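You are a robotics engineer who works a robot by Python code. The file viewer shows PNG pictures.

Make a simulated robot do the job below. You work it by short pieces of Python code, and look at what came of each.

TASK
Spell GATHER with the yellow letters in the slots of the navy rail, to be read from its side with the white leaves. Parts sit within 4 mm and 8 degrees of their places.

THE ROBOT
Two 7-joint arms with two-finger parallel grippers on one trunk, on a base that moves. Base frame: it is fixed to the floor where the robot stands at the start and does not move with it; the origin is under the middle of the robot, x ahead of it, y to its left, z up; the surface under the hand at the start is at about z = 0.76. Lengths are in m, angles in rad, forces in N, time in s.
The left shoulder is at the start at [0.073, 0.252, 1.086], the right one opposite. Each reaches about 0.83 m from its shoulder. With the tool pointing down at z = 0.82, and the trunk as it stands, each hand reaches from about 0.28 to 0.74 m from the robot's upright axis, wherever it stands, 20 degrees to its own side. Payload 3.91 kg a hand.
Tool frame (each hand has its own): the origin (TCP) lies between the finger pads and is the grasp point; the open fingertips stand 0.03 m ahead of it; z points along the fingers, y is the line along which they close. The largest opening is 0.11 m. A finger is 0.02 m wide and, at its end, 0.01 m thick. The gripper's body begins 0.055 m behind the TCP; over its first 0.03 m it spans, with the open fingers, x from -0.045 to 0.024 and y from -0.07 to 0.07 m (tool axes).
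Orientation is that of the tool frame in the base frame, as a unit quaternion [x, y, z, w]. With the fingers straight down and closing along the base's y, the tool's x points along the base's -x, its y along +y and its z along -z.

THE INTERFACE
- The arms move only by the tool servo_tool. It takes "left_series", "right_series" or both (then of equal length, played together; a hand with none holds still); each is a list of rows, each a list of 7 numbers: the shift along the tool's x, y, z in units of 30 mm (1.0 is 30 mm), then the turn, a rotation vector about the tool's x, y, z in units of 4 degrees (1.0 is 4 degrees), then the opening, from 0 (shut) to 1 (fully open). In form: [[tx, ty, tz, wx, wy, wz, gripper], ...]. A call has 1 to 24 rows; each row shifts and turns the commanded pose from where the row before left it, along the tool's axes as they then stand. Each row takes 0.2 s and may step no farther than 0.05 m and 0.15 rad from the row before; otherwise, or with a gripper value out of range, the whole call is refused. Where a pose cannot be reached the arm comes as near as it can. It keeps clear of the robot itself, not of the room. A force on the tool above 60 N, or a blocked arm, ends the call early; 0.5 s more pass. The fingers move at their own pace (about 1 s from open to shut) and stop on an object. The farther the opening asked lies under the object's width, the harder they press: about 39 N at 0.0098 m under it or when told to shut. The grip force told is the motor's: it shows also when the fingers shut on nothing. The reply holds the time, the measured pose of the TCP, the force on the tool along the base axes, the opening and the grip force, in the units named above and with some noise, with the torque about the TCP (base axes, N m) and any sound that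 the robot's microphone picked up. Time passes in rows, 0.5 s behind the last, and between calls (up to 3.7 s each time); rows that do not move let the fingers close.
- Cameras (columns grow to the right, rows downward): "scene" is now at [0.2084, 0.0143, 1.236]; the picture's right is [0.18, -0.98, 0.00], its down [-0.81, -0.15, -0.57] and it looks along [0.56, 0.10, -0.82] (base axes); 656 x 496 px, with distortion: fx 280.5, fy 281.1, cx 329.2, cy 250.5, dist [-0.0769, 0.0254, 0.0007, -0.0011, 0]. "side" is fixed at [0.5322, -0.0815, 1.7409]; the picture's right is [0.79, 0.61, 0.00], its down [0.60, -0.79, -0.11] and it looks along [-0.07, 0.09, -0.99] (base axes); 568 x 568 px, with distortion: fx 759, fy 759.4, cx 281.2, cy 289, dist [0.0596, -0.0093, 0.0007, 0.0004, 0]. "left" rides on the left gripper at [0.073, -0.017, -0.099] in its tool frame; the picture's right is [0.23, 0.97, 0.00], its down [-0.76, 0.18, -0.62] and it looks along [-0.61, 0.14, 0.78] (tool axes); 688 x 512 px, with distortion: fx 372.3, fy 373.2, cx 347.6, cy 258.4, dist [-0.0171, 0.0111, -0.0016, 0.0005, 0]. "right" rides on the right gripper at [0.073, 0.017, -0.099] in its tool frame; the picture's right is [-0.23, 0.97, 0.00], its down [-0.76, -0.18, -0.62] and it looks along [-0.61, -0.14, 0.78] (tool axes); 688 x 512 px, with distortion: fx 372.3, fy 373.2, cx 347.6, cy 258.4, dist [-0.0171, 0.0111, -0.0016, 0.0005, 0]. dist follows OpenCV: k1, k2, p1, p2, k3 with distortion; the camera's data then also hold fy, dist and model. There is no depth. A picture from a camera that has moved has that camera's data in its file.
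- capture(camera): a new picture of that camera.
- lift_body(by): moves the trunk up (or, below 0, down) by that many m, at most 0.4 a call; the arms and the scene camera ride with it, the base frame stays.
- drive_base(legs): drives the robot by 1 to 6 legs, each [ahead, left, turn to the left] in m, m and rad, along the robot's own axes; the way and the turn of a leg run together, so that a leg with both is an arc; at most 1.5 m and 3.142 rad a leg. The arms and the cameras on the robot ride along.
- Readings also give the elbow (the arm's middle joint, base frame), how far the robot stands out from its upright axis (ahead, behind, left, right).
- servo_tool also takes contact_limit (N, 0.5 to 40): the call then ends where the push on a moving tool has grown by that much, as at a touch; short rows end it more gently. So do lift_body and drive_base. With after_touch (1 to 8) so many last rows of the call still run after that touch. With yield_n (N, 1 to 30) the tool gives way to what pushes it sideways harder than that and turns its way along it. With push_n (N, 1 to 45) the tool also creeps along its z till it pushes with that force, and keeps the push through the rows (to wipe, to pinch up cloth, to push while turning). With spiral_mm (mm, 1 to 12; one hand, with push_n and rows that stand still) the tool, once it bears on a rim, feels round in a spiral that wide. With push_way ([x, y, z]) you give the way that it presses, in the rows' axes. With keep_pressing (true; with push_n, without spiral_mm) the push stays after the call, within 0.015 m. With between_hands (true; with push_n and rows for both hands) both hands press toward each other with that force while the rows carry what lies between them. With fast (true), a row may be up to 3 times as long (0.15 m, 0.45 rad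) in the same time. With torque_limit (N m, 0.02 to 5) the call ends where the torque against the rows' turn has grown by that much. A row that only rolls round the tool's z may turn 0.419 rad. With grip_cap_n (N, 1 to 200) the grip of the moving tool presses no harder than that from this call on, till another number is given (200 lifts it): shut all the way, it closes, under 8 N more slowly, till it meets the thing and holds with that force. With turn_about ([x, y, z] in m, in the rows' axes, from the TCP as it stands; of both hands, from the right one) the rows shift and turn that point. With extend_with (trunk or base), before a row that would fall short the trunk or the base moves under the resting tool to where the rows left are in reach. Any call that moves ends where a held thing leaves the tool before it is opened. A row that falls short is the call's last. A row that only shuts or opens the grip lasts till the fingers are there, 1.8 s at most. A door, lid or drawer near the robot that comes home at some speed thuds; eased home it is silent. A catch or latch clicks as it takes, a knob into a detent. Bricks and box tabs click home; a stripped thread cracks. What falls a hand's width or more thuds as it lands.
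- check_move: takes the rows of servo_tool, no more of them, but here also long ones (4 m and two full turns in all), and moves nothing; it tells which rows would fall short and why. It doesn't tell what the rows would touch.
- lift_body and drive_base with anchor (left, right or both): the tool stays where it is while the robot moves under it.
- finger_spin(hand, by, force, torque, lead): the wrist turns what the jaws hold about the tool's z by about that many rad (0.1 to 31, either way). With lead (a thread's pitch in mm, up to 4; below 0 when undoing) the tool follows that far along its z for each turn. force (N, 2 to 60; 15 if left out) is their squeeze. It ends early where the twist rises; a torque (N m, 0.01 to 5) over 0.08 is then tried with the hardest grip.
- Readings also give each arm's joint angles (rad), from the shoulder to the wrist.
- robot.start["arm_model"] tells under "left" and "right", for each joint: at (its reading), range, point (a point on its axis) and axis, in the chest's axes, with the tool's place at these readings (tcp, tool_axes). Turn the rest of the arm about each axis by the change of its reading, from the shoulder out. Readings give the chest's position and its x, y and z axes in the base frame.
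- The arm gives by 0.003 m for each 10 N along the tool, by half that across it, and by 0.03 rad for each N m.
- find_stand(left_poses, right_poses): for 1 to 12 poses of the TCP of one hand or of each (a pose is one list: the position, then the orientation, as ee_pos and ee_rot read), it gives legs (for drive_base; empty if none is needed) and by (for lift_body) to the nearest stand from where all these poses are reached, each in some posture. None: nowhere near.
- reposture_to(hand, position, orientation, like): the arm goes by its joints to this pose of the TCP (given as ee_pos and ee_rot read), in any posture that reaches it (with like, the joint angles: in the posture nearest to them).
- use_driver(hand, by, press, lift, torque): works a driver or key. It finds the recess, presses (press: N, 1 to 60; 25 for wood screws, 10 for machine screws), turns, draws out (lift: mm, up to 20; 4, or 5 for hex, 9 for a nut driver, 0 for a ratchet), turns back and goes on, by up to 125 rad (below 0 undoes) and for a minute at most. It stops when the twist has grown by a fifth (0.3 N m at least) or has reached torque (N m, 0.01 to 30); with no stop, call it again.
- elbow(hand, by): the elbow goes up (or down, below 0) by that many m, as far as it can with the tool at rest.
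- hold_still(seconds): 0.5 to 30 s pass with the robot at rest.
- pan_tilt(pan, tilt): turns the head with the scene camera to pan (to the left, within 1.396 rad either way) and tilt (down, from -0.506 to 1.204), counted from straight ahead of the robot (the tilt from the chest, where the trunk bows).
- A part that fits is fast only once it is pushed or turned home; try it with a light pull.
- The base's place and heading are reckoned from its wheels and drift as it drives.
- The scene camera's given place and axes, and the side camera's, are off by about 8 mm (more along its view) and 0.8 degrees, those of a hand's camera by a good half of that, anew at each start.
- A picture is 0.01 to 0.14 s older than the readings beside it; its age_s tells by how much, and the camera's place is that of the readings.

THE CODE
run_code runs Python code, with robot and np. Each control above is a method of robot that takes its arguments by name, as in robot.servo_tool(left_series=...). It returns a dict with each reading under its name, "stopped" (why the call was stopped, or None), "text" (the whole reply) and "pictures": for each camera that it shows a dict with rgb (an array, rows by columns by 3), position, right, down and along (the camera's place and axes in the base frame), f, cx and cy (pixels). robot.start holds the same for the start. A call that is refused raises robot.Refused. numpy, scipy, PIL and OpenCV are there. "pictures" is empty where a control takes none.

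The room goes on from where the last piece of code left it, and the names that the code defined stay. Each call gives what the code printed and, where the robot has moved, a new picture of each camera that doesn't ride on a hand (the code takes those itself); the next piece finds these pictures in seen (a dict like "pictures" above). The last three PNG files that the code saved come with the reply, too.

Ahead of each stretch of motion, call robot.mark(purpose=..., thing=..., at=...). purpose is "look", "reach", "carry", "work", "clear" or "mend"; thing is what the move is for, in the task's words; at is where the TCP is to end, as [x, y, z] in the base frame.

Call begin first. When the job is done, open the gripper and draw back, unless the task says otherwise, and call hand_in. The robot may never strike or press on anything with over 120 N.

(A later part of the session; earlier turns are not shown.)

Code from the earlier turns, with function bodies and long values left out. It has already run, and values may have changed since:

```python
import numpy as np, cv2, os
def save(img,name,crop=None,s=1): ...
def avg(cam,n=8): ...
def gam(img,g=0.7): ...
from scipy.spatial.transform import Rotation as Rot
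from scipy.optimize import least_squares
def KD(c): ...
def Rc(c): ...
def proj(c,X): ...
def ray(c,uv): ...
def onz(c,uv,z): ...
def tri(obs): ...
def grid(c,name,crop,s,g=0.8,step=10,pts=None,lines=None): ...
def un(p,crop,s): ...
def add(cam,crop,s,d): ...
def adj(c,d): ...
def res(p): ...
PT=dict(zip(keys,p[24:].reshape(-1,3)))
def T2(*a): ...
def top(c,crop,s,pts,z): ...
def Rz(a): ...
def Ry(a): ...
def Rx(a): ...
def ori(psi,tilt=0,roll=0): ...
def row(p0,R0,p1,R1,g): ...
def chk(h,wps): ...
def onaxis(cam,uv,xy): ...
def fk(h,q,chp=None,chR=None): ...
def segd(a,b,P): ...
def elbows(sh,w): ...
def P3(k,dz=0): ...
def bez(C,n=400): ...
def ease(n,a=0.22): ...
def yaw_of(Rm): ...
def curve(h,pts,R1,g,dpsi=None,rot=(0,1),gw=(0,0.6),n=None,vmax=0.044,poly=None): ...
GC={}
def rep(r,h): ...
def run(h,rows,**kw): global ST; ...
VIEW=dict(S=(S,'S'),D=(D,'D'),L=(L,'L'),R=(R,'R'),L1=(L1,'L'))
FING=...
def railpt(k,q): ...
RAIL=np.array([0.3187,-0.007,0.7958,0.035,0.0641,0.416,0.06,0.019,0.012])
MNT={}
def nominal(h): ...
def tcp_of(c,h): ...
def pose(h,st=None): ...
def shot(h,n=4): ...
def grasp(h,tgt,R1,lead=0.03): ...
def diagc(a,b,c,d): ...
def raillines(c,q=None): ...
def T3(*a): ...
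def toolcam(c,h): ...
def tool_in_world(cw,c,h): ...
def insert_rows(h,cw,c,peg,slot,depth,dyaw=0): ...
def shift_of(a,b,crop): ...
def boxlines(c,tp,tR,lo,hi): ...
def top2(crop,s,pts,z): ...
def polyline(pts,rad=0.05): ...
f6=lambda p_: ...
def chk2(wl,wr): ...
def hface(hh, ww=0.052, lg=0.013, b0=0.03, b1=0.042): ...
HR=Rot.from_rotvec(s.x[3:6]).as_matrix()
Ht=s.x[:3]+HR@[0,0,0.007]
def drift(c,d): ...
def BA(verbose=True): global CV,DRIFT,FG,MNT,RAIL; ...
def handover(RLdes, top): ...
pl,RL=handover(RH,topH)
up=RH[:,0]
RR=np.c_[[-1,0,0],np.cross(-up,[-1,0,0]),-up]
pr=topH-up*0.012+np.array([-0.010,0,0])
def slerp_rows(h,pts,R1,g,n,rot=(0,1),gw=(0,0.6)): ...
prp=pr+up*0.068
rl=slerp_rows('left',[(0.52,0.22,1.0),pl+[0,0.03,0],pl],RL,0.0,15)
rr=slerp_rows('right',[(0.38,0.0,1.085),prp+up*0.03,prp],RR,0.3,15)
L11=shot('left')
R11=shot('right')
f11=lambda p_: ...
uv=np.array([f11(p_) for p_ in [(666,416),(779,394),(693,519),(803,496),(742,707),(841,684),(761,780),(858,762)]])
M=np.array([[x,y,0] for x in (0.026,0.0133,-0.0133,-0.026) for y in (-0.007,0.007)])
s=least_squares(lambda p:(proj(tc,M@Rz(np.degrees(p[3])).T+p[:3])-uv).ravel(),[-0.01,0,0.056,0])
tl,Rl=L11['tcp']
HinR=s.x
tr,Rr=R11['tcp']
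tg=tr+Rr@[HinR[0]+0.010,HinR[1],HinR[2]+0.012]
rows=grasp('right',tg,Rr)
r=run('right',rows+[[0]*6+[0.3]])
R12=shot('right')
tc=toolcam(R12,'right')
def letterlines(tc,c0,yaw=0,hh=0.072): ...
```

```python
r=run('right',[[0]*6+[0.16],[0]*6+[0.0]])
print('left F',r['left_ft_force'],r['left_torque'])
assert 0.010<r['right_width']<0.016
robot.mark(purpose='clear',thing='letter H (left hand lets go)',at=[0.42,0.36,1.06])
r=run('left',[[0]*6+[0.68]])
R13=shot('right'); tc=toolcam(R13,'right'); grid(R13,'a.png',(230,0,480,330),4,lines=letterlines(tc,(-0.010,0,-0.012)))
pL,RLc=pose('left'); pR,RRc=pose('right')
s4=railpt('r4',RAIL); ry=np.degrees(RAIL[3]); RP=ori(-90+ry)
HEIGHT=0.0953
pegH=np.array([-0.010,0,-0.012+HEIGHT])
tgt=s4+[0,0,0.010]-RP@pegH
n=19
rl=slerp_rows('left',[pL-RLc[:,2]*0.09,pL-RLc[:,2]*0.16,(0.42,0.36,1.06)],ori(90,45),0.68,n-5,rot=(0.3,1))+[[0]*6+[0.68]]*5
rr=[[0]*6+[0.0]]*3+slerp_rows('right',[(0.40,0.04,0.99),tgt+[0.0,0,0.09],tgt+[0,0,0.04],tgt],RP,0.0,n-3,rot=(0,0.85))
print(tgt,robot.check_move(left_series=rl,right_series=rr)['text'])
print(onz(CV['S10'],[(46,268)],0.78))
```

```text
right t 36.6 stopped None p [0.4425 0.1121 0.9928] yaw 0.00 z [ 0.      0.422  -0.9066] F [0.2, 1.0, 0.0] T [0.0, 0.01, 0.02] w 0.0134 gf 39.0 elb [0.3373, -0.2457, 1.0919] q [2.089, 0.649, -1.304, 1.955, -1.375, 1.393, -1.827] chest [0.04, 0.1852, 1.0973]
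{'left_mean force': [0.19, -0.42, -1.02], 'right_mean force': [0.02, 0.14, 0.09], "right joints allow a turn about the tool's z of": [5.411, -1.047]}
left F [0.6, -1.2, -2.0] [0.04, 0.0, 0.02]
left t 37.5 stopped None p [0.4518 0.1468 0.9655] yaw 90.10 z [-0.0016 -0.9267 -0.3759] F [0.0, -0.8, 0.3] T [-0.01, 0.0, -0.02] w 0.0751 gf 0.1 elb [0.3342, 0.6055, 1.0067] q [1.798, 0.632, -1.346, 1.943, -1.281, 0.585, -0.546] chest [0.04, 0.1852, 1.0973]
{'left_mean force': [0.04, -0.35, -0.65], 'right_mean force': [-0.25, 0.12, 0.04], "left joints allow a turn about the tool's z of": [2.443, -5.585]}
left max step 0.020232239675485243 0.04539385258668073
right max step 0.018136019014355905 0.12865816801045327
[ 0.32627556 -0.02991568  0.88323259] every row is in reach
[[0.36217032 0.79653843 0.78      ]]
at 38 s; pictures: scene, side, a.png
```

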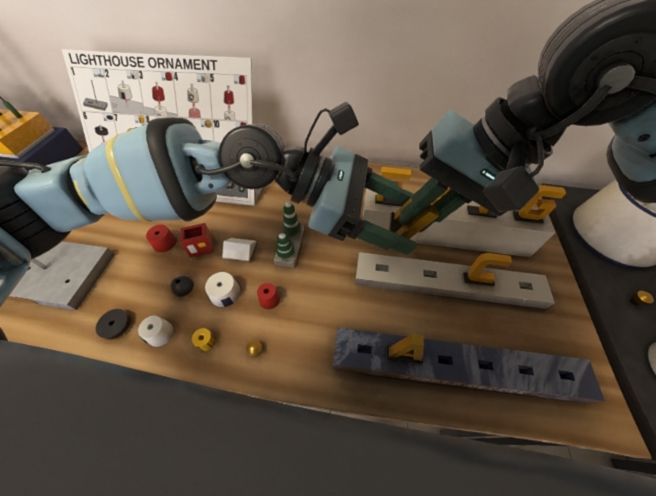

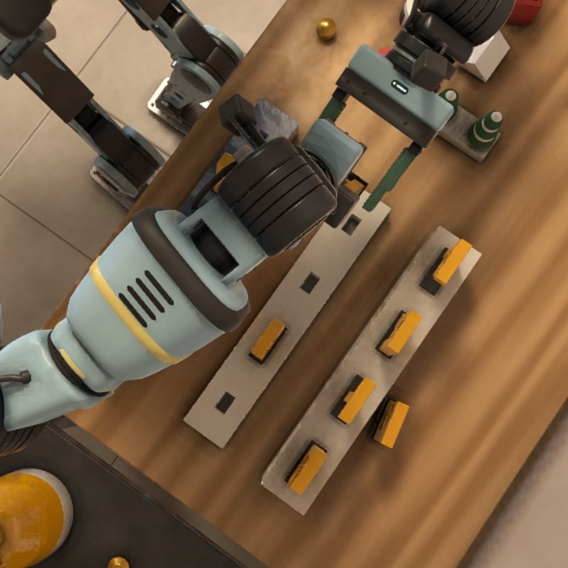

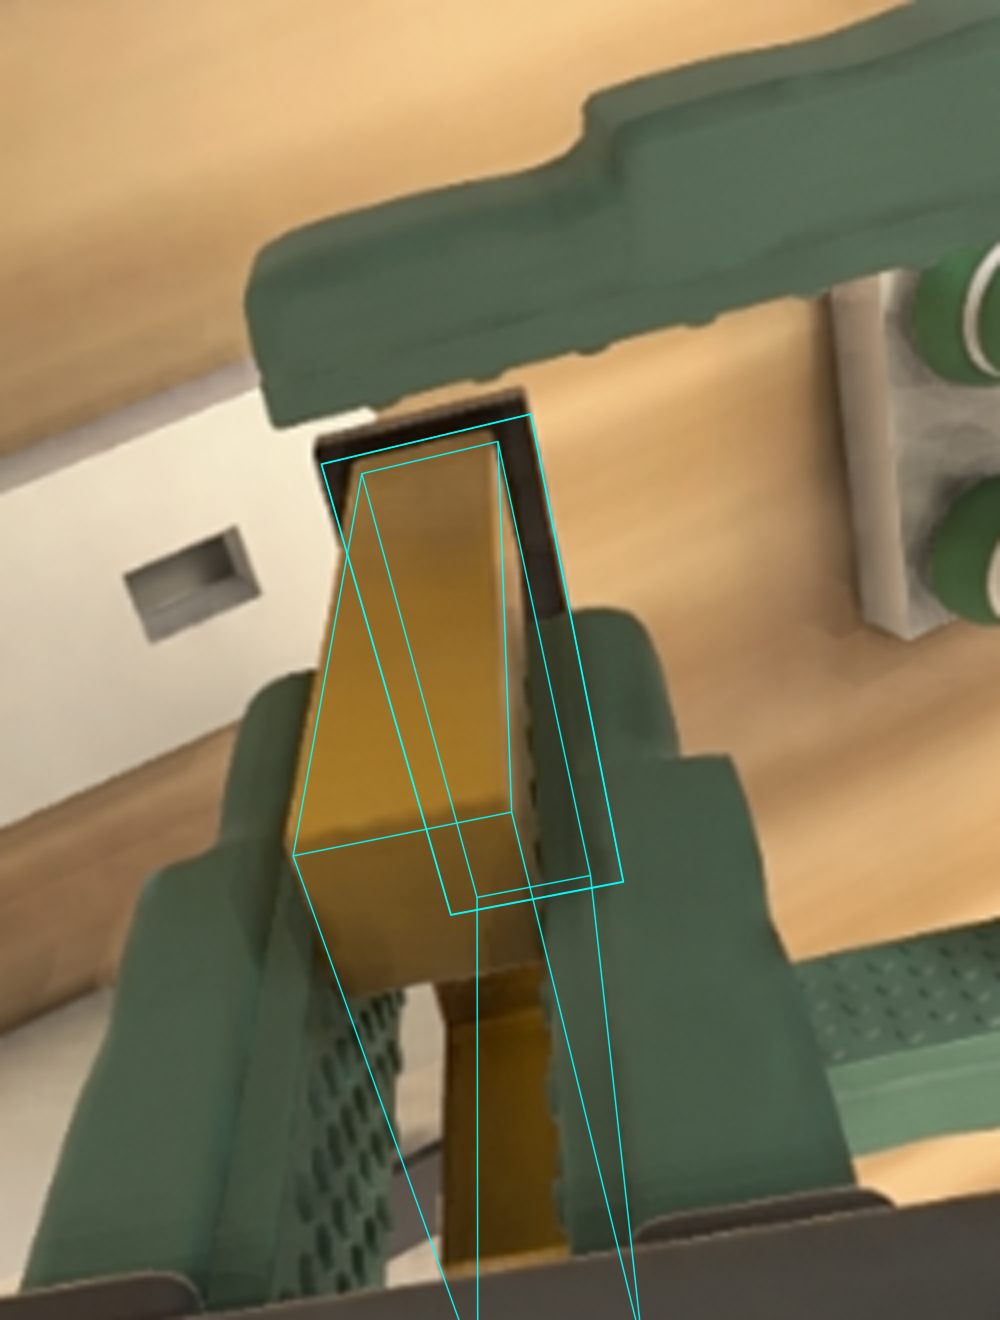

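```python
tgt=s4+[0,0,0.013]-RP@pegH
n=18
rl=slerp_rows('left',[pL-RLc[:,2]*0.09,pL-RLc[:,2]*0.16,(0.42,0.36,1.06)],ori(90,45),0.68,n-7,rot=(0.3,1))+[[0]*6+[0.68]]*7
rr=[[0]*6+[0.0]]*2+slerp_rows('right',[(0.40,0.04,0.99),tgt+[0.0,0,0.09],tgt+[0,0,0.04],tgt],RP,0.0,n-2,rot=(0.05,0.88))
robot.mark(purpose='carry',thing='letter H to slot 4 of the navy rail',at=(tgt-[0,0,0.032]).tolist())
r=robot.servo_tool(left_series=[list(map(float,x)) for x in rl],right_series=[list(map(float,x)) for x in rr]); ST=r; rep(r,'left'); rep(r,'right')
R14=shot('right'); print(tgt,R14['tcp'][0],yaw_of(R14['tcp'][1]),R14['tcp'][1][:,2])
grid(R14,'a.png',(0,0,688,400),2.2,lines=raillines(adj(R14,MNT['R'])))
grid(R14,'b.png',(220,0,440,240),6,0.6)
```

```text
left max step 0.02574971828454071 0.05777399420122993
right max step 0.018043032199530237 0.13175836482998243
left t 41.5 stopped None p [0.42   0.3591 1.0594] yaw 90.26 z [ 0.0029 -0.7112 -0.703 ] F [0.0, 0.1, 0.2] T [0.0, -0.01, 0.0] w 0.0751 gf 0.1 elb [0.2342, 0.7202, 1.0964] q [2.054, 1.108, -1.18, 2.066, -0.991, 1.218, -0.59] chest [0.0393, 0.1852, 1.1005]
{"left joints allow a turn about the tool's z of": [2.443, -3.84], "right joints allow a turn about the tool's z of": [3.142, -2.793]}
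right t 41.5 stopped None p [ 0.3272 -0.028   0.8836] yaw -88.06 z [ 0.0056  0.0029 -1.    ] F [0.1, -0.8, -0.3] T [0.0, -0.01, -0.01] w 0.0134 gf 39.0 elb [0.259, -0.3305, 1.0744] q [2.037, 0.991, -1.564, 2.452, -1.634, 1.564, -0.152] chest [0.0393, 0.1852, 1.1005]
{"left joints allow a turn about the tool's z of": [2.443, -3.84], "right joints allow a turn about the tool's z of": [3.142, -2.793]}
[ 0.32627556 -0.02991568  0.88623259] [ 0.3258327  -0.02871522  0.88457874] -88.14519503117383 [ 0.00565185  0.00601201 -0.99996596]
at 41 s; pictures: scene, side, a.png, b.png
```

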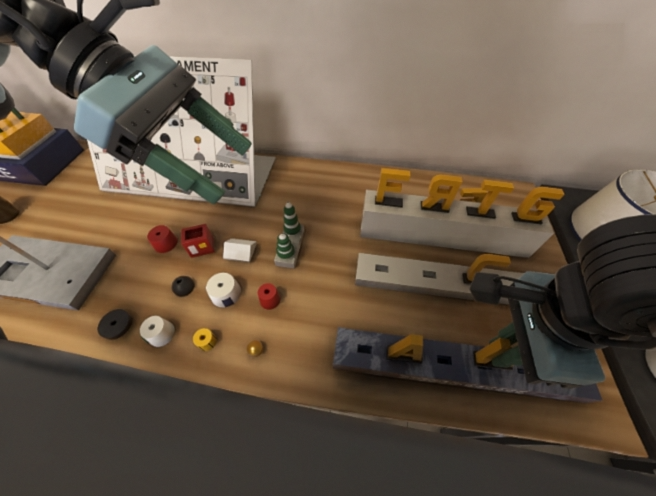

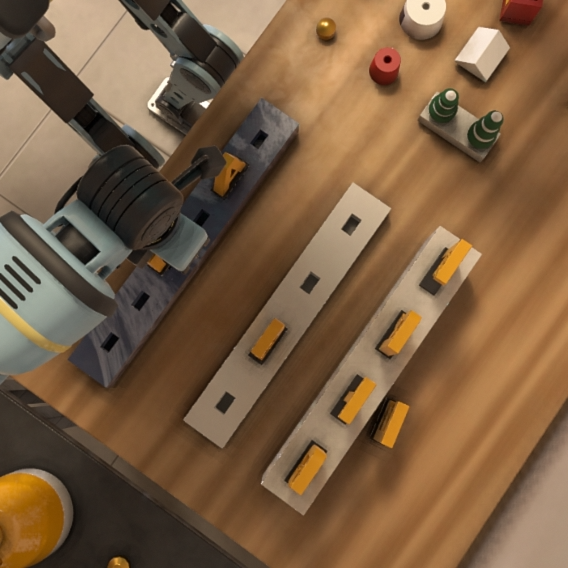

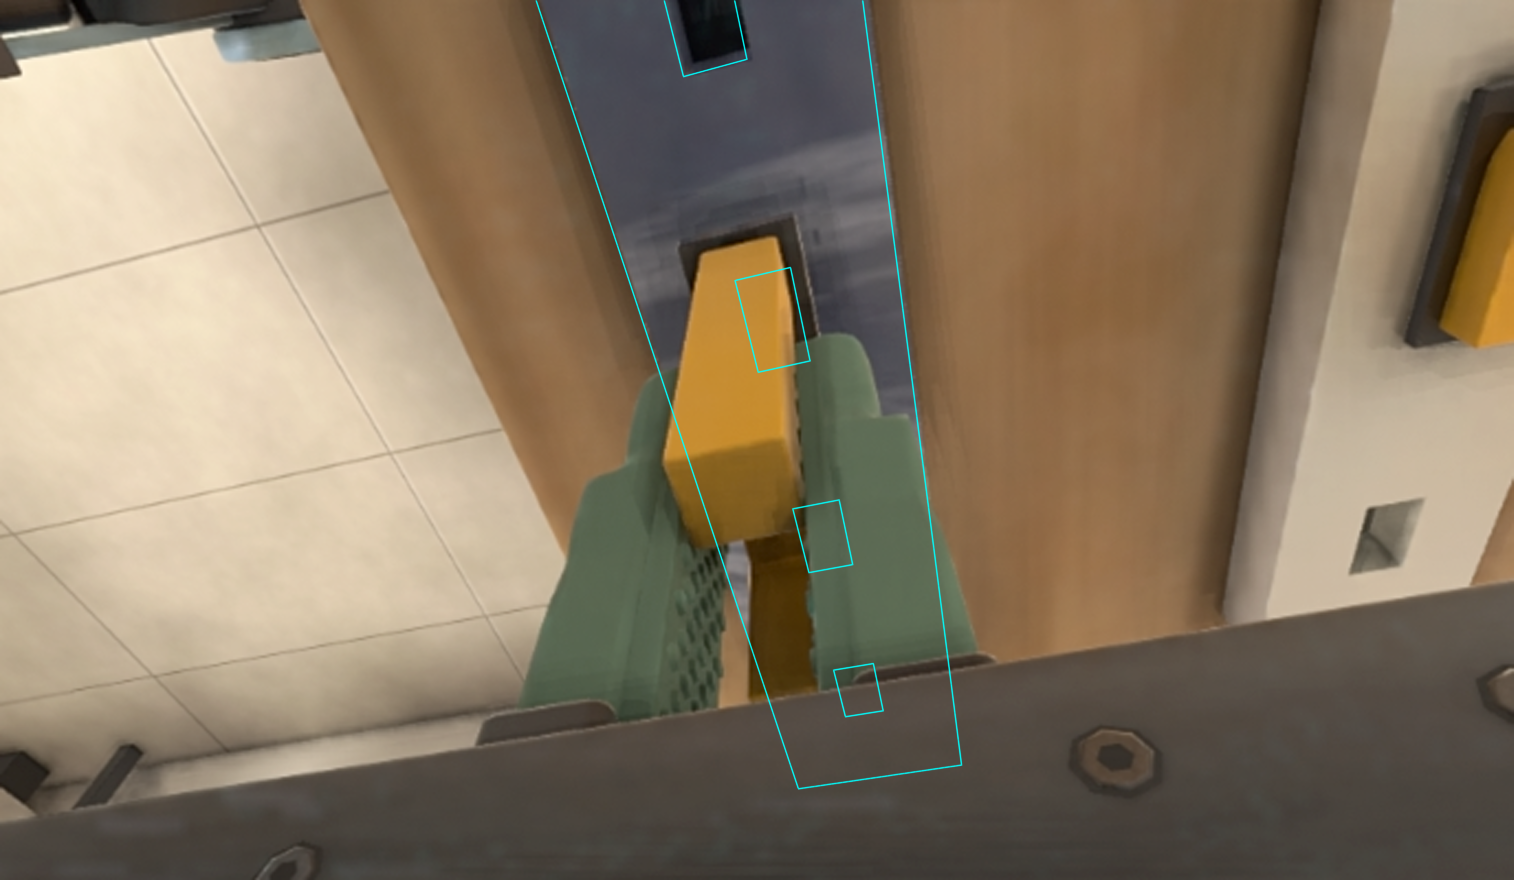

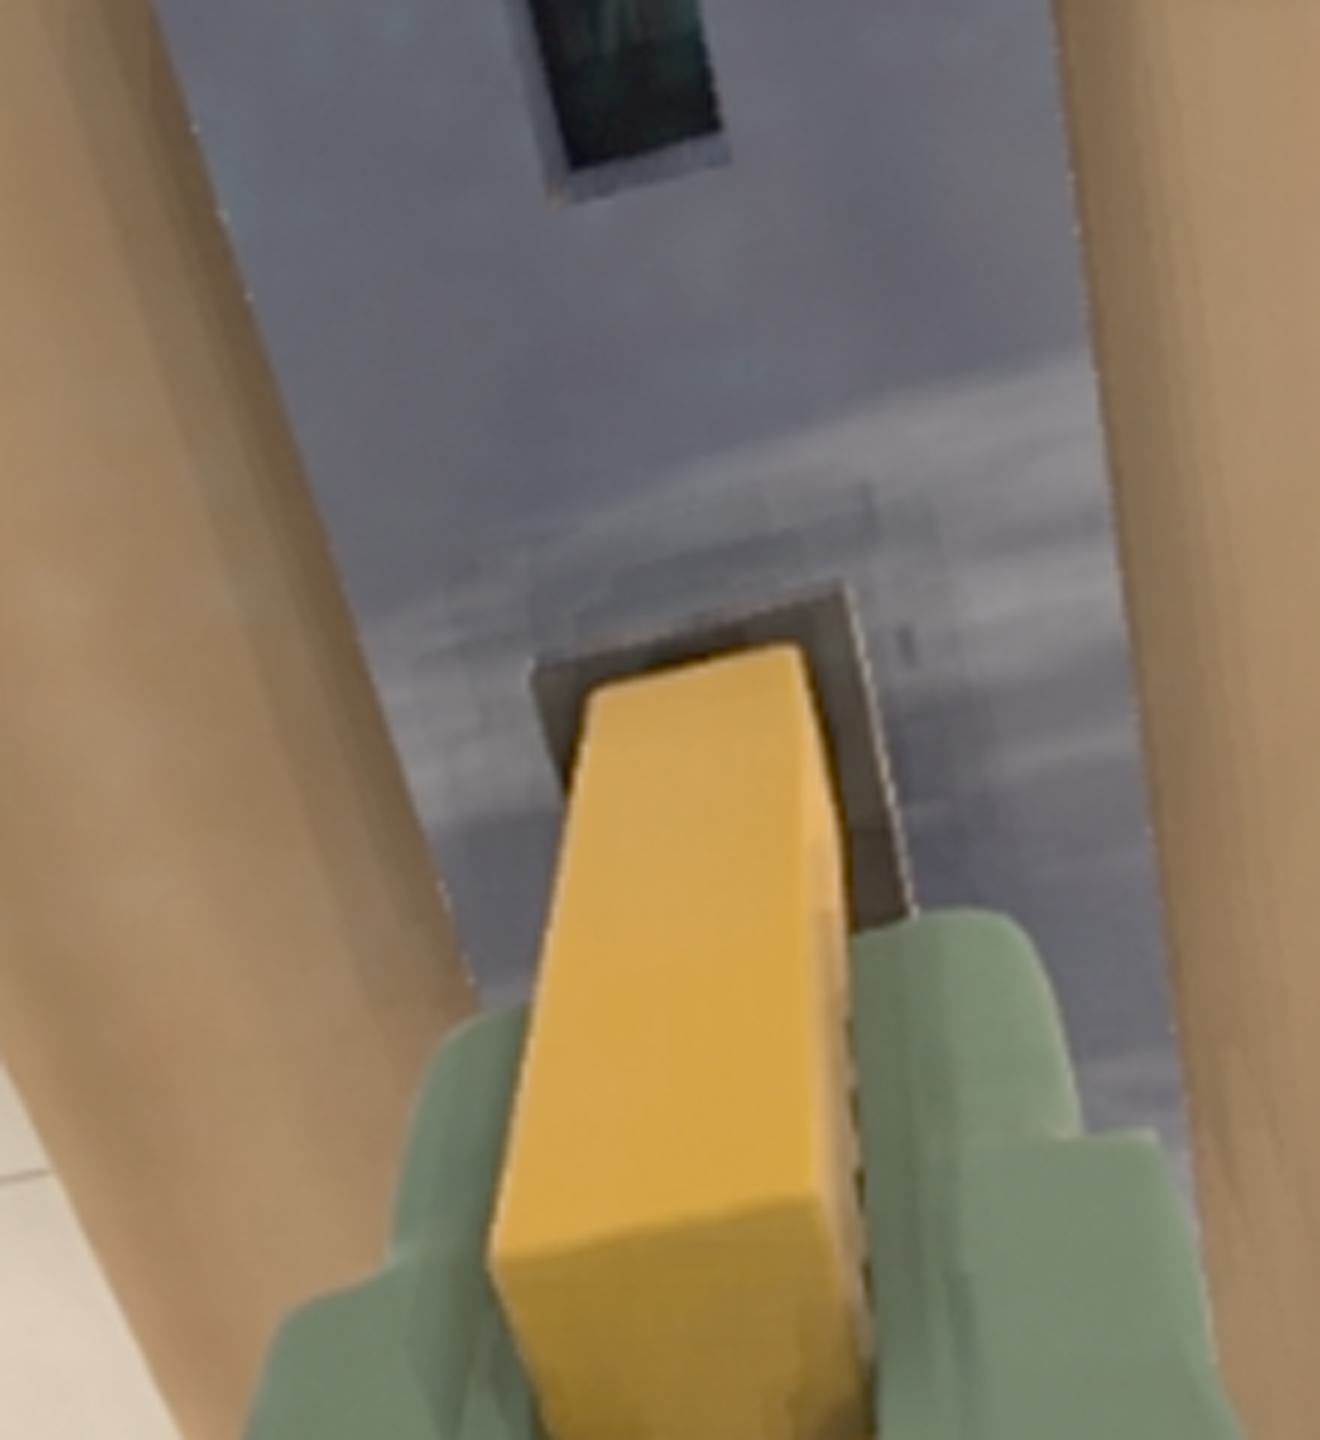

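```python
def local(c,h,pts,near,far):
    c0=adj(c,MNT['L' if h=='left' else 'R'])
    def f(p):
        cc=adj(c0,p); r=[]
        for k,uv in pts.items(): r+=list((proj(cc,railpt(k,RAIL) if k[0]=='r' else PT[k])[0]-uv)/0.4)
        for U,sg in ((near,-1),(far,1)):
            if len(U): X=onz(cc,U,RAIL[2]); v=(X[:,:2]-RAIL[:2])@[np.cos(RAIL[3]),np.sin(RAIL[3])]; r+=list((v-sg*RAIL[6]/2)/0.0002)
        return np.r_[r,p[:3]/0.001,p[3:]/0.003]
    s=least_squares(f,np.zeros(6),x_scale=0.001); print('view',s.x.round(4),'res',s.fun[:-6].round(1)); return adj(c0,s.x)
def fit_letter(c,h,obs,x0,sig=(0.003,0.002,0.002,0.01,0.01,0.01)):
    """letter frame: origin top centre, z down; obs list of (point, uv)"""
    tc=toolcam(c,h); P=np.array([o[0] for o in obs]); U=np.array([o[1] for o in obs]); x0=np.r_[x0,0,0,0]
    s=least_squares(lambda p:np.r_[(proj(tc,P@Rot.from_rotvec(p[3:]).as_matrix().T+p[:3])-U).ravel()/0.5,(p-x0)/sig],x0,x_scale=0.001)
    Rm=Rot.from_rotvec(s.x[3:]).as_matrix(); peg=s.x[:3]+Rm@[0,0,HEIGHT-0.003]+[0,0,0.003]
    print('letter',s.x[:3].round(4),np.degrees(s.x[3:]).round(2),'res',(s.fun[:-6]*.5).round(1),'peg',peg.round(4)); return peg,s.x
g=lambda p_:un(p_,(220,0),6)
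cw=local(R14,'right',dict(r3NR=g((550,212)),r3FR=g((733,164)),ls4=un(diagc((1367,508),(1424,497),(1402,567),(1349,576)),(0,0),2.2)),[g(p_) for p_ in [(152,0),(360,637),(480,1003)]],[g(p_) for p_ in [(1052,0),(1090,345),(1198,1195)]])
HH=0.0718
peg,lp=fit_letter(R14,'right',[((0.026,-0.007,HH),g((588,690))),((0.026,0.007,HH),g((798,642))),((0.026,-0.007,0),g((490,1262))),((0.026,0.007,0),g((818,1195))),((0.0133,-0.007,0),un((700,548),(0,0),2.2)),((0.0278,-0.0107,HH),g((528,682))),((0.0278,0.0107,HH),g((850,598)))],(-0.010,0,-0.012))
rows=insert_rows('right',cw,R14,peg,4,0.024)
```

```text
view [-0.0014 -0.0008  0.0005 -0.0012  0.0038 -0.0013] res [ 2.5 -0.4 -1.3  0.2  1.2 -0.1 -0.3 -0.3 -0.2  1.6  0.1  1.5]
letter [-0.0092  0.0003 -0.0113] [ 0.25  0.38 -0.79] res [ 0.7  0.4 -0.3 -0.2  0.7  0.2  0.4 -0.5 -1.3  0.4  0.5 -0.4 -0.8  0.1] peg [-0.0086 -0.0001  0.084 ]
peg [ 0.3257 -0.0365  0.7997] slot [ 0.3266 -0.0399  0.7899] err [ 0.0009 -0.0034 -0.0098] yaw -87.95 z [ 0.0075  0.0044 -1.    ]
at 41 s; pictures: none, as the robot has not moved
```

```python
tc=toolcam(R14,'right'); Rm=Rot.from_rotvec(lp[3:]).as_matrix()
def ll(tc,lp):
    Rm=Rot.from_rotvec(lp[3:]).as_matrix(); return boxlines(tc,lp[:3],Rm,(-0.026,-0.007,0),(0.026,0.007,HH))+boxlines(tc,lp[:3],Rm,(-0.0278,-0.0107,HH),(0.0278,0.0107,HH+0.004))
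grid(R14,'a.png',(280,0,390,135),11,0.5,lines=raillines(cw)+ll(tc,lp))
grid(R14,'b.png',(280,0,390,135),11,0.5)
S14=avg('scene'); cs=adj(S14,MNT['S']); tpw,tRw=tool_in_world(cw,R14,'right')
grid(S14,'c.png',(430,315,550,395),12,0.6,lines=raillines(cs)+boxlines(cs,tpw+tRw@lp[:3],tRw@Rm,(-0.026,-0.007,0),(0.026,0.007,HH))+boxlines(cs,tpw+tRw@lp[:3],tRw@Rm,(-0.011,-0.006,HH+0.004),(0.011,0.006,HEIGHT)))
```

```text
at 41 s; pictures: a.png, b.png, c.png
```

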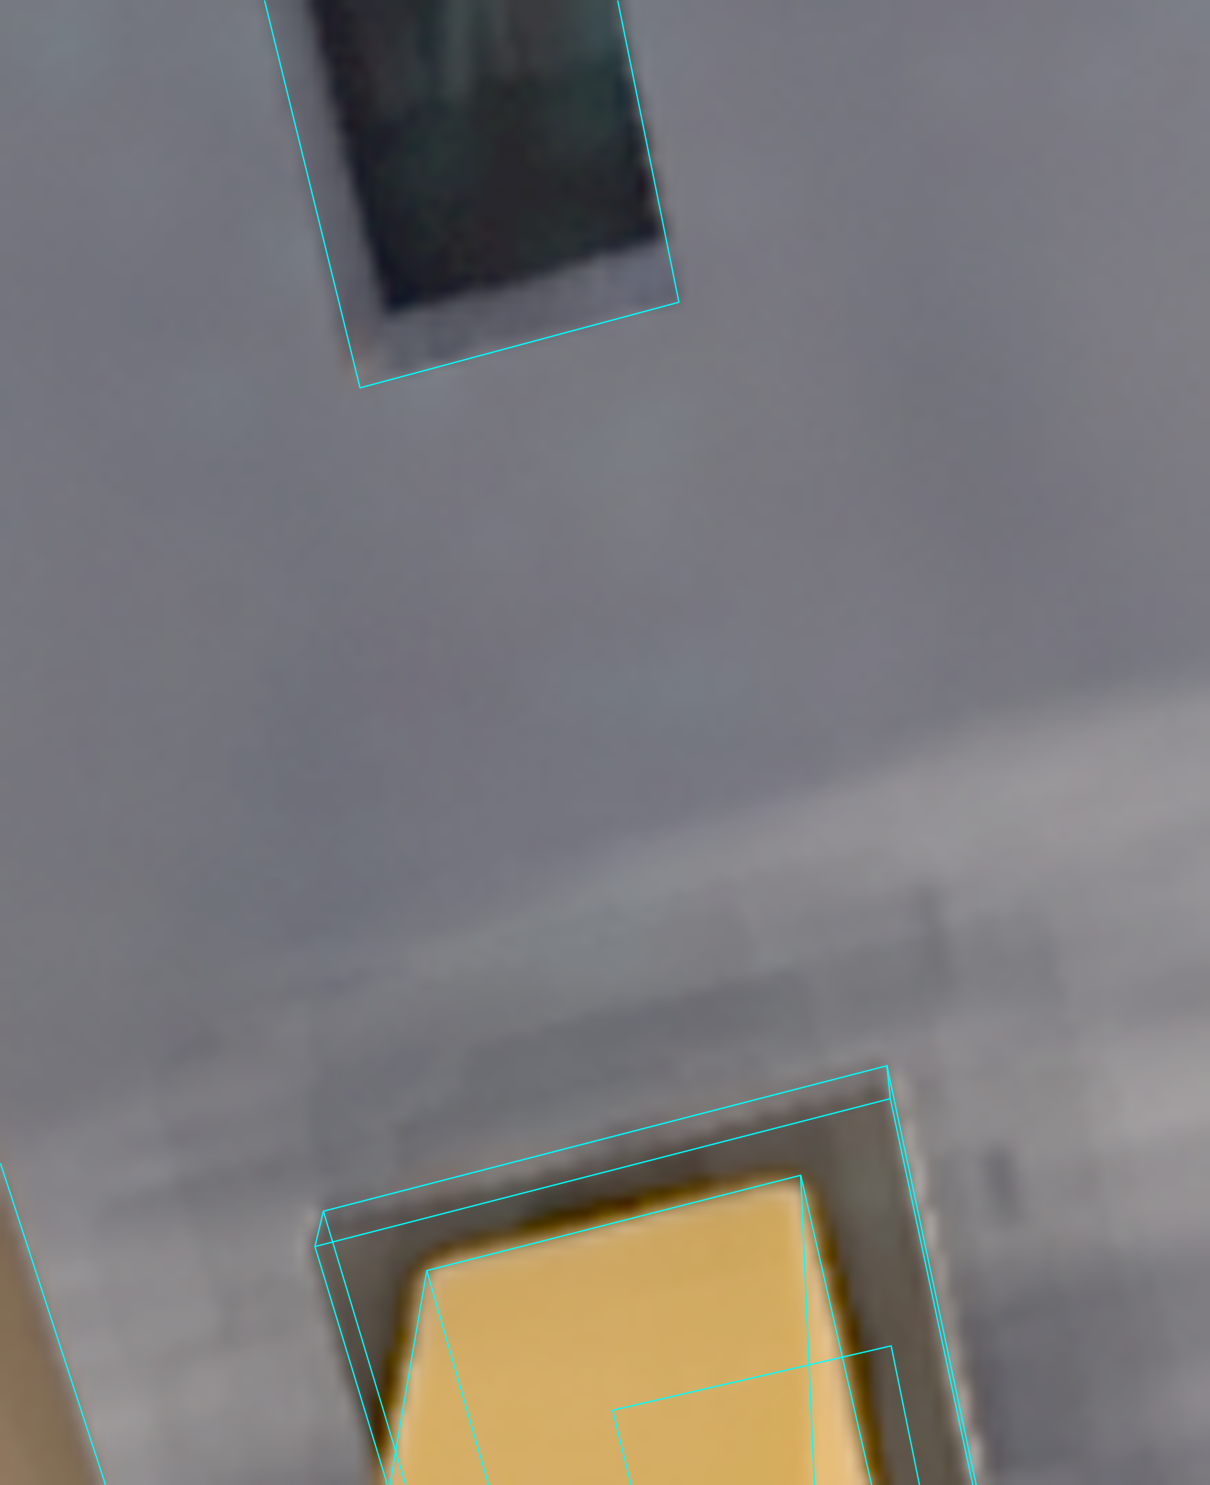

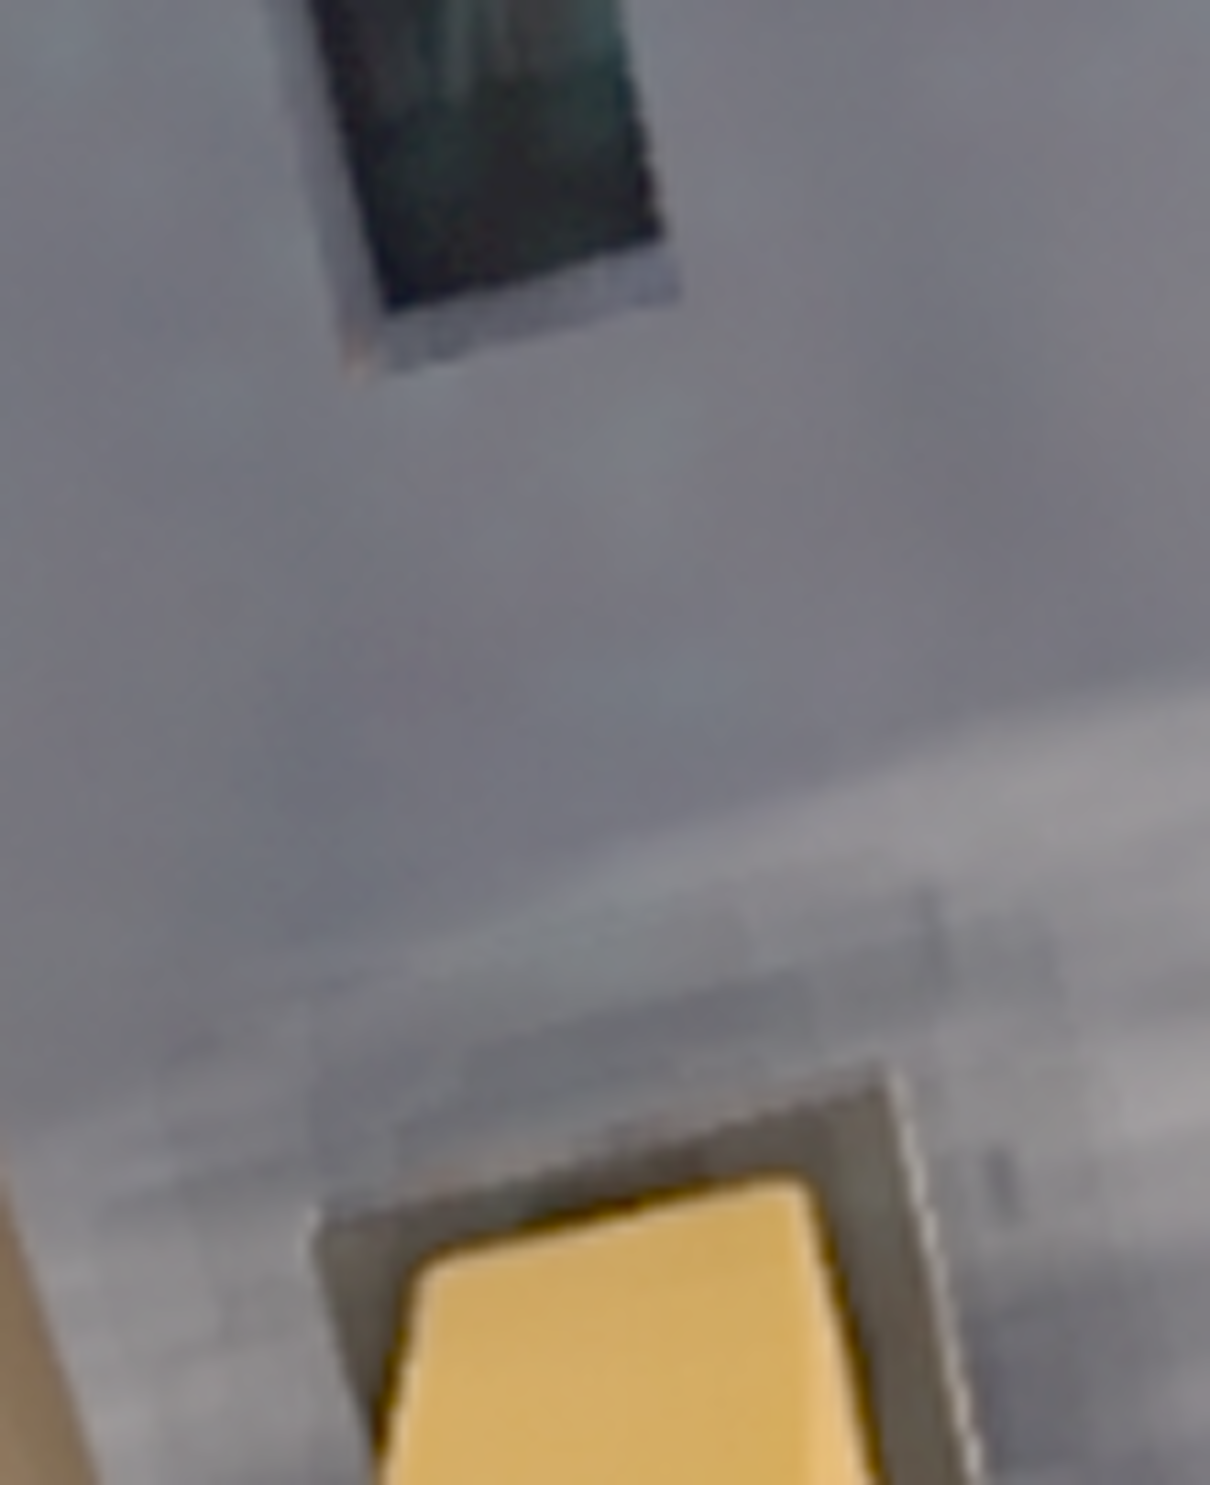

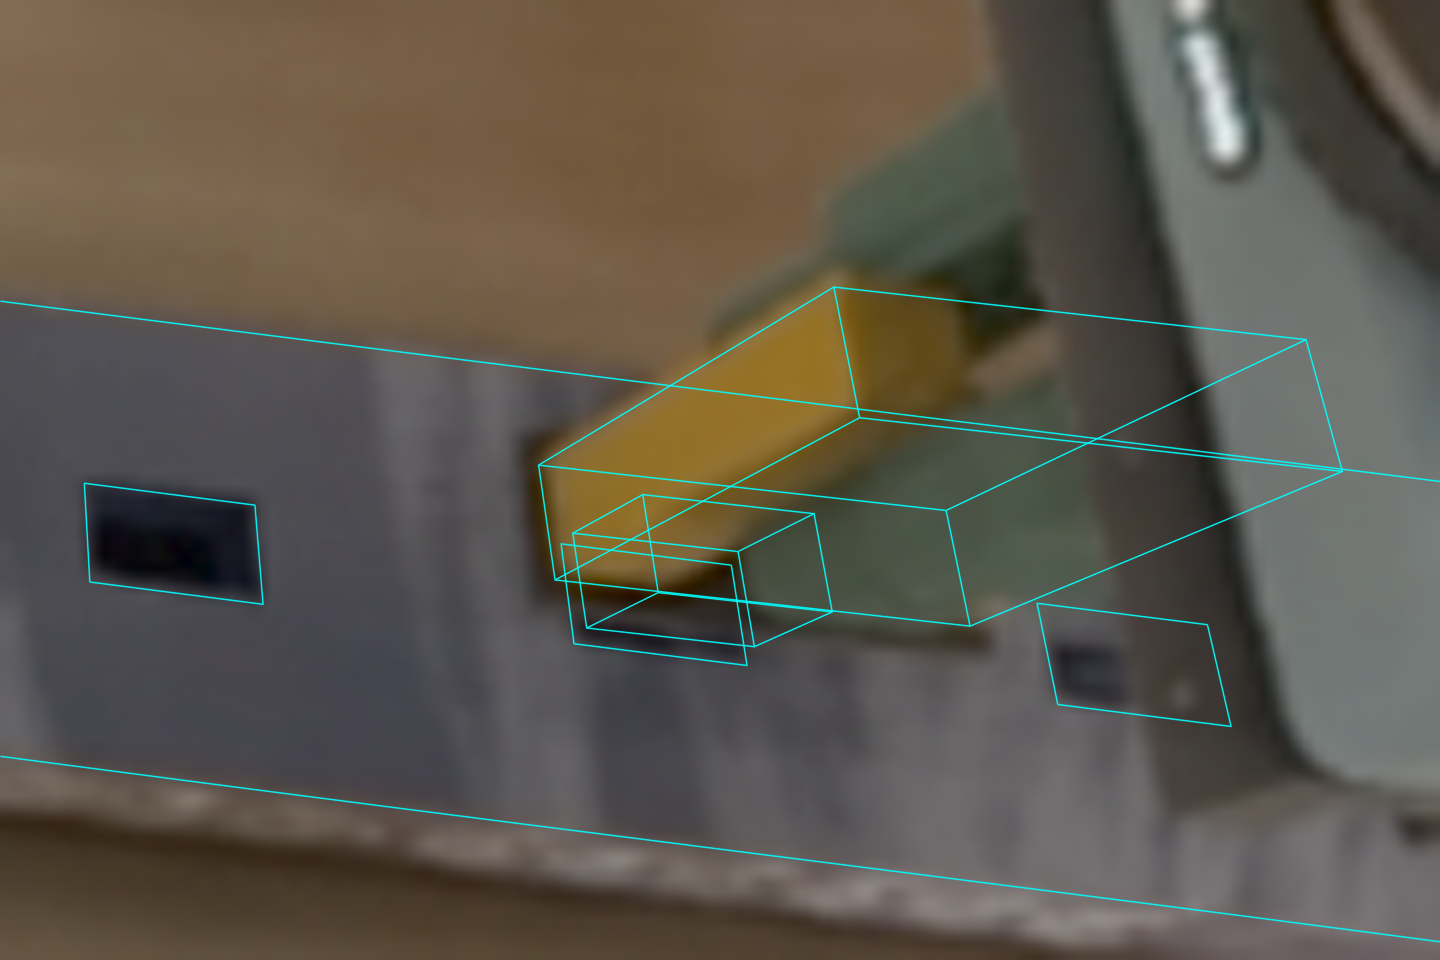

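```python
r=run('right',rows,contact_limit=8)
R15=shot('right'); print(R15['tcp'][0],'peg depth',RAIL[2]-(R15['tcp'][0][2]-peg[2])); grid(R15,'a.png',(220,0,440,240),6,0.6,lines=raillines(adj(R15,MNT['R'])))
```

```text
right t 44.4 stopped stopped in row 10 (right hand): the force on the tool changed by as much as was asked; the commanded pose now lies on the row's line, as far along as the tool got p [ 0.3281 -0.0331  0.8546] yaw -88.06 z [ 0.0056  0.0058 -1.    ] F [-0.6, -1.3, 0.3] T [0.02, 0.02, 0.0] w 0.0134 gf 39.2 elb [0.2602, -0.3368, 1.065] q [2.011, 1.002, -1.632, 2.442, -1.716, 1.515, -0.168] chest [0.0394, 0.1838, 1.0961]
{"right joints allow a turn about the tool's z of": [3.142, -2.793], 'stopped in row 10 (right hand)': "the force on the tool changed by as much as was asked; the commanded pose now lies on the row's line, as far along as the tool got"}
[ 0.32786378 -0.03273594  0.85558954] peg depth 0.018356573576172597
at 44 s; pictures: scene, side, a.png
```

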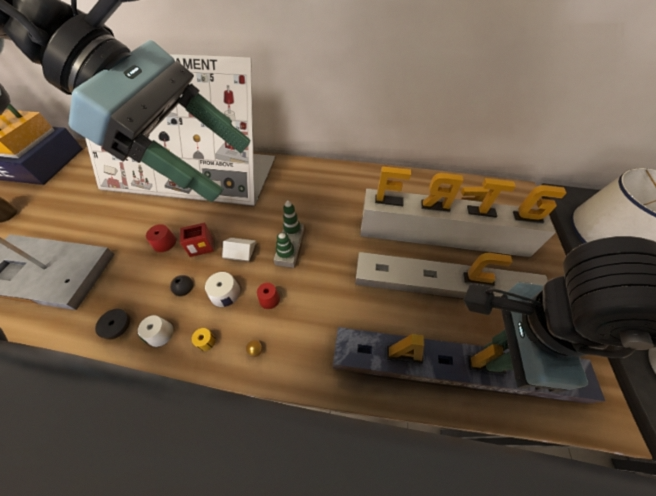

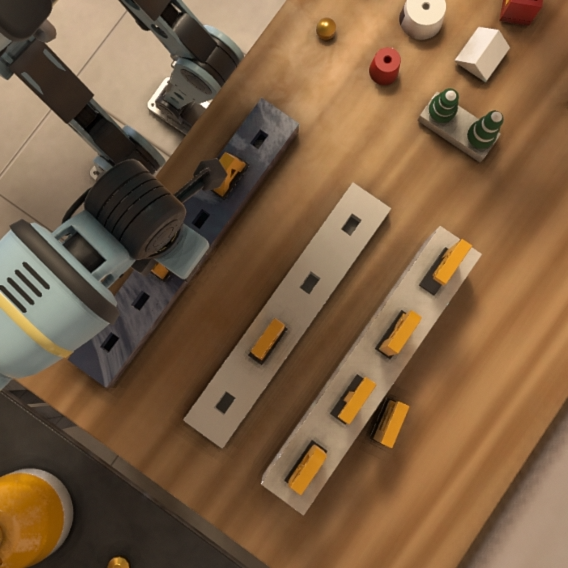

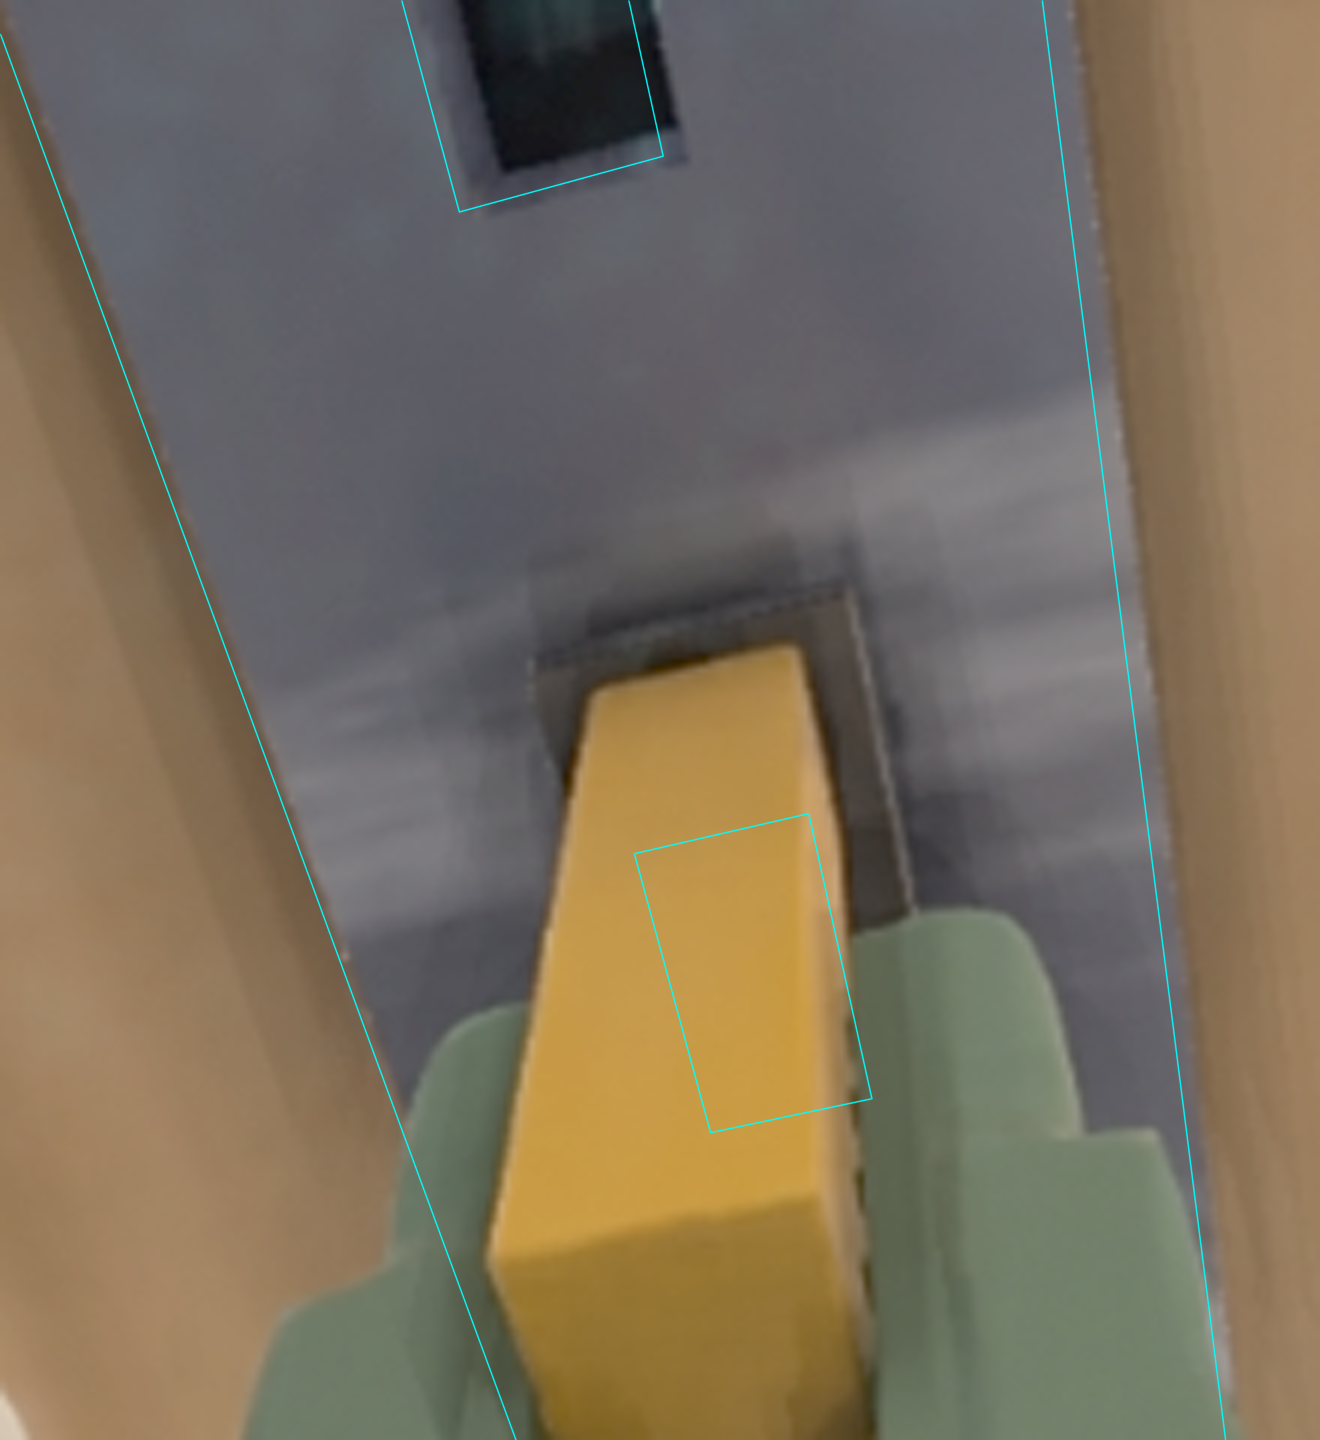

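```python
X=top2((275,360),9,[(333,720),(472,825),(83,1085)],0.848); Gc=(X[1]+X[2])/2; d=X[0]-X[2]; Gy=np.degrees(np.arctan2(-d[0],d[1])); print('G',Gc,Gy)
def reach(h,pre,R1,g,zc,dpsi=None,rot=(0.25,0.85),vmax=0.04,via=None):
    p0,_=pose(h); pre=np.array(pre,float)
    B=bez([p0,p0+[0,0,0.07],p0+[0,0,0.11],[p0[0],p0[1],zc],*(via or []),[pre[0],pre[1],zc+0.03],pre+[0,0,0.03],pre])
    rows,P=curve(h,None,R1,g,dpsi=dpsi,rot=rot,poly=B,vmax=vmax); return rows,P
robot.mark(purpose='clear',thing='letter H',at=[0.328,-0.033,0.92])
r=run('right',[[0]*6+[0.3]])
pre=np.array([Gc[0],Gc[1],0.985])
rows,P_=reach('right',pre,ori(-90+Gy),0.3,1.0); print(len(rows),P_.round(3),robot.check_move(right_series=rows)['text'])
robot.mark(purpose='reach',thing='letter G',at=[Gc[0],Gc[1],0.9115])
r=run('right',rows)
R16=shot('right'); print(pre,R16['tcp'][0],yaw_of(R16['tcp'][1]),R16['tcp'][1][:,2]); grid(R16,'a.png',(200,0,500,300),5,0.7)
```

```text
G [ 0.61100641 -0.13735101  0.848     ] 1.921110421298563
right t 44.9 stopped None p [ 0.3283 -0.0331  0.8551] yaw -88.06 z [ 0.0056  0.0058 -1.    ] F [-0.1, 0.0, 0.2] T [-0.01, 0.0, 0.03] w 0.0326 gf 0.1 elb [0.2533, -0.3338, 1.0638] q [2.011, 1.007, -1.632, 2.442, -1.716, 1.513, -0.171] chest [0.0395, 0.1837, 1.0961]
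{'left_mean force': [-0.02, 0.16, -0.23], 'right_mean force': [0.08, -0.07, 0.46], "right joints allow a turn about the tool's z of": [3.142, -2.793]}
13 [[ 0.328 -0.034  0.866]
 [ 0.328 -0.034  0.891]
 [ 0.333 -0.036  0.927]
 [ 0.354 -0.043  0.957]
 [ 0.384 -0.054  0.976]
 [ 0.417 -0.066  0.988]
 [ 0.451 -0.079  0.997]
 [ 0.486 -0.092  1.004]
 [ 0.521 -0.104  1.008]
 [ 0.556 -0.117  1.01 ]
 [ 0.59  -0.13   1.008]
 [ 0.609 -0.137  0.996]
 [ 0.611 -0.137  0.985]] every row is in reach
right t 47.9 stopped None p [ 0.6123 -0.1364  0.9825] yaw -87.89 z [ 0.0014 -0.0014 -1.    ] F [0.6, -0.1, -0.2] T [-0.01, -0.04, 0.0] w 0.0326 gf 0.0 elb [0.3282, -0.2545, 1.1197] q [2.204, 0.67, -1.471, 1.162, -1.564, 1.749, -1.117] chest [0.0384, 0.1843, 1.0986]
{"right joints allow a turn about the tool's z of": [4.014, -1.745]}
[ 0.61100641 -0.13735101  0.985     ] [ 0.61269594 -0.13695515  0.98337029] -88.01835827812029 [ 2.64084029e-03 -1.10720463e-04 -9.99996507e-01]
at 48 s; pictures: scene, side, a.png
```

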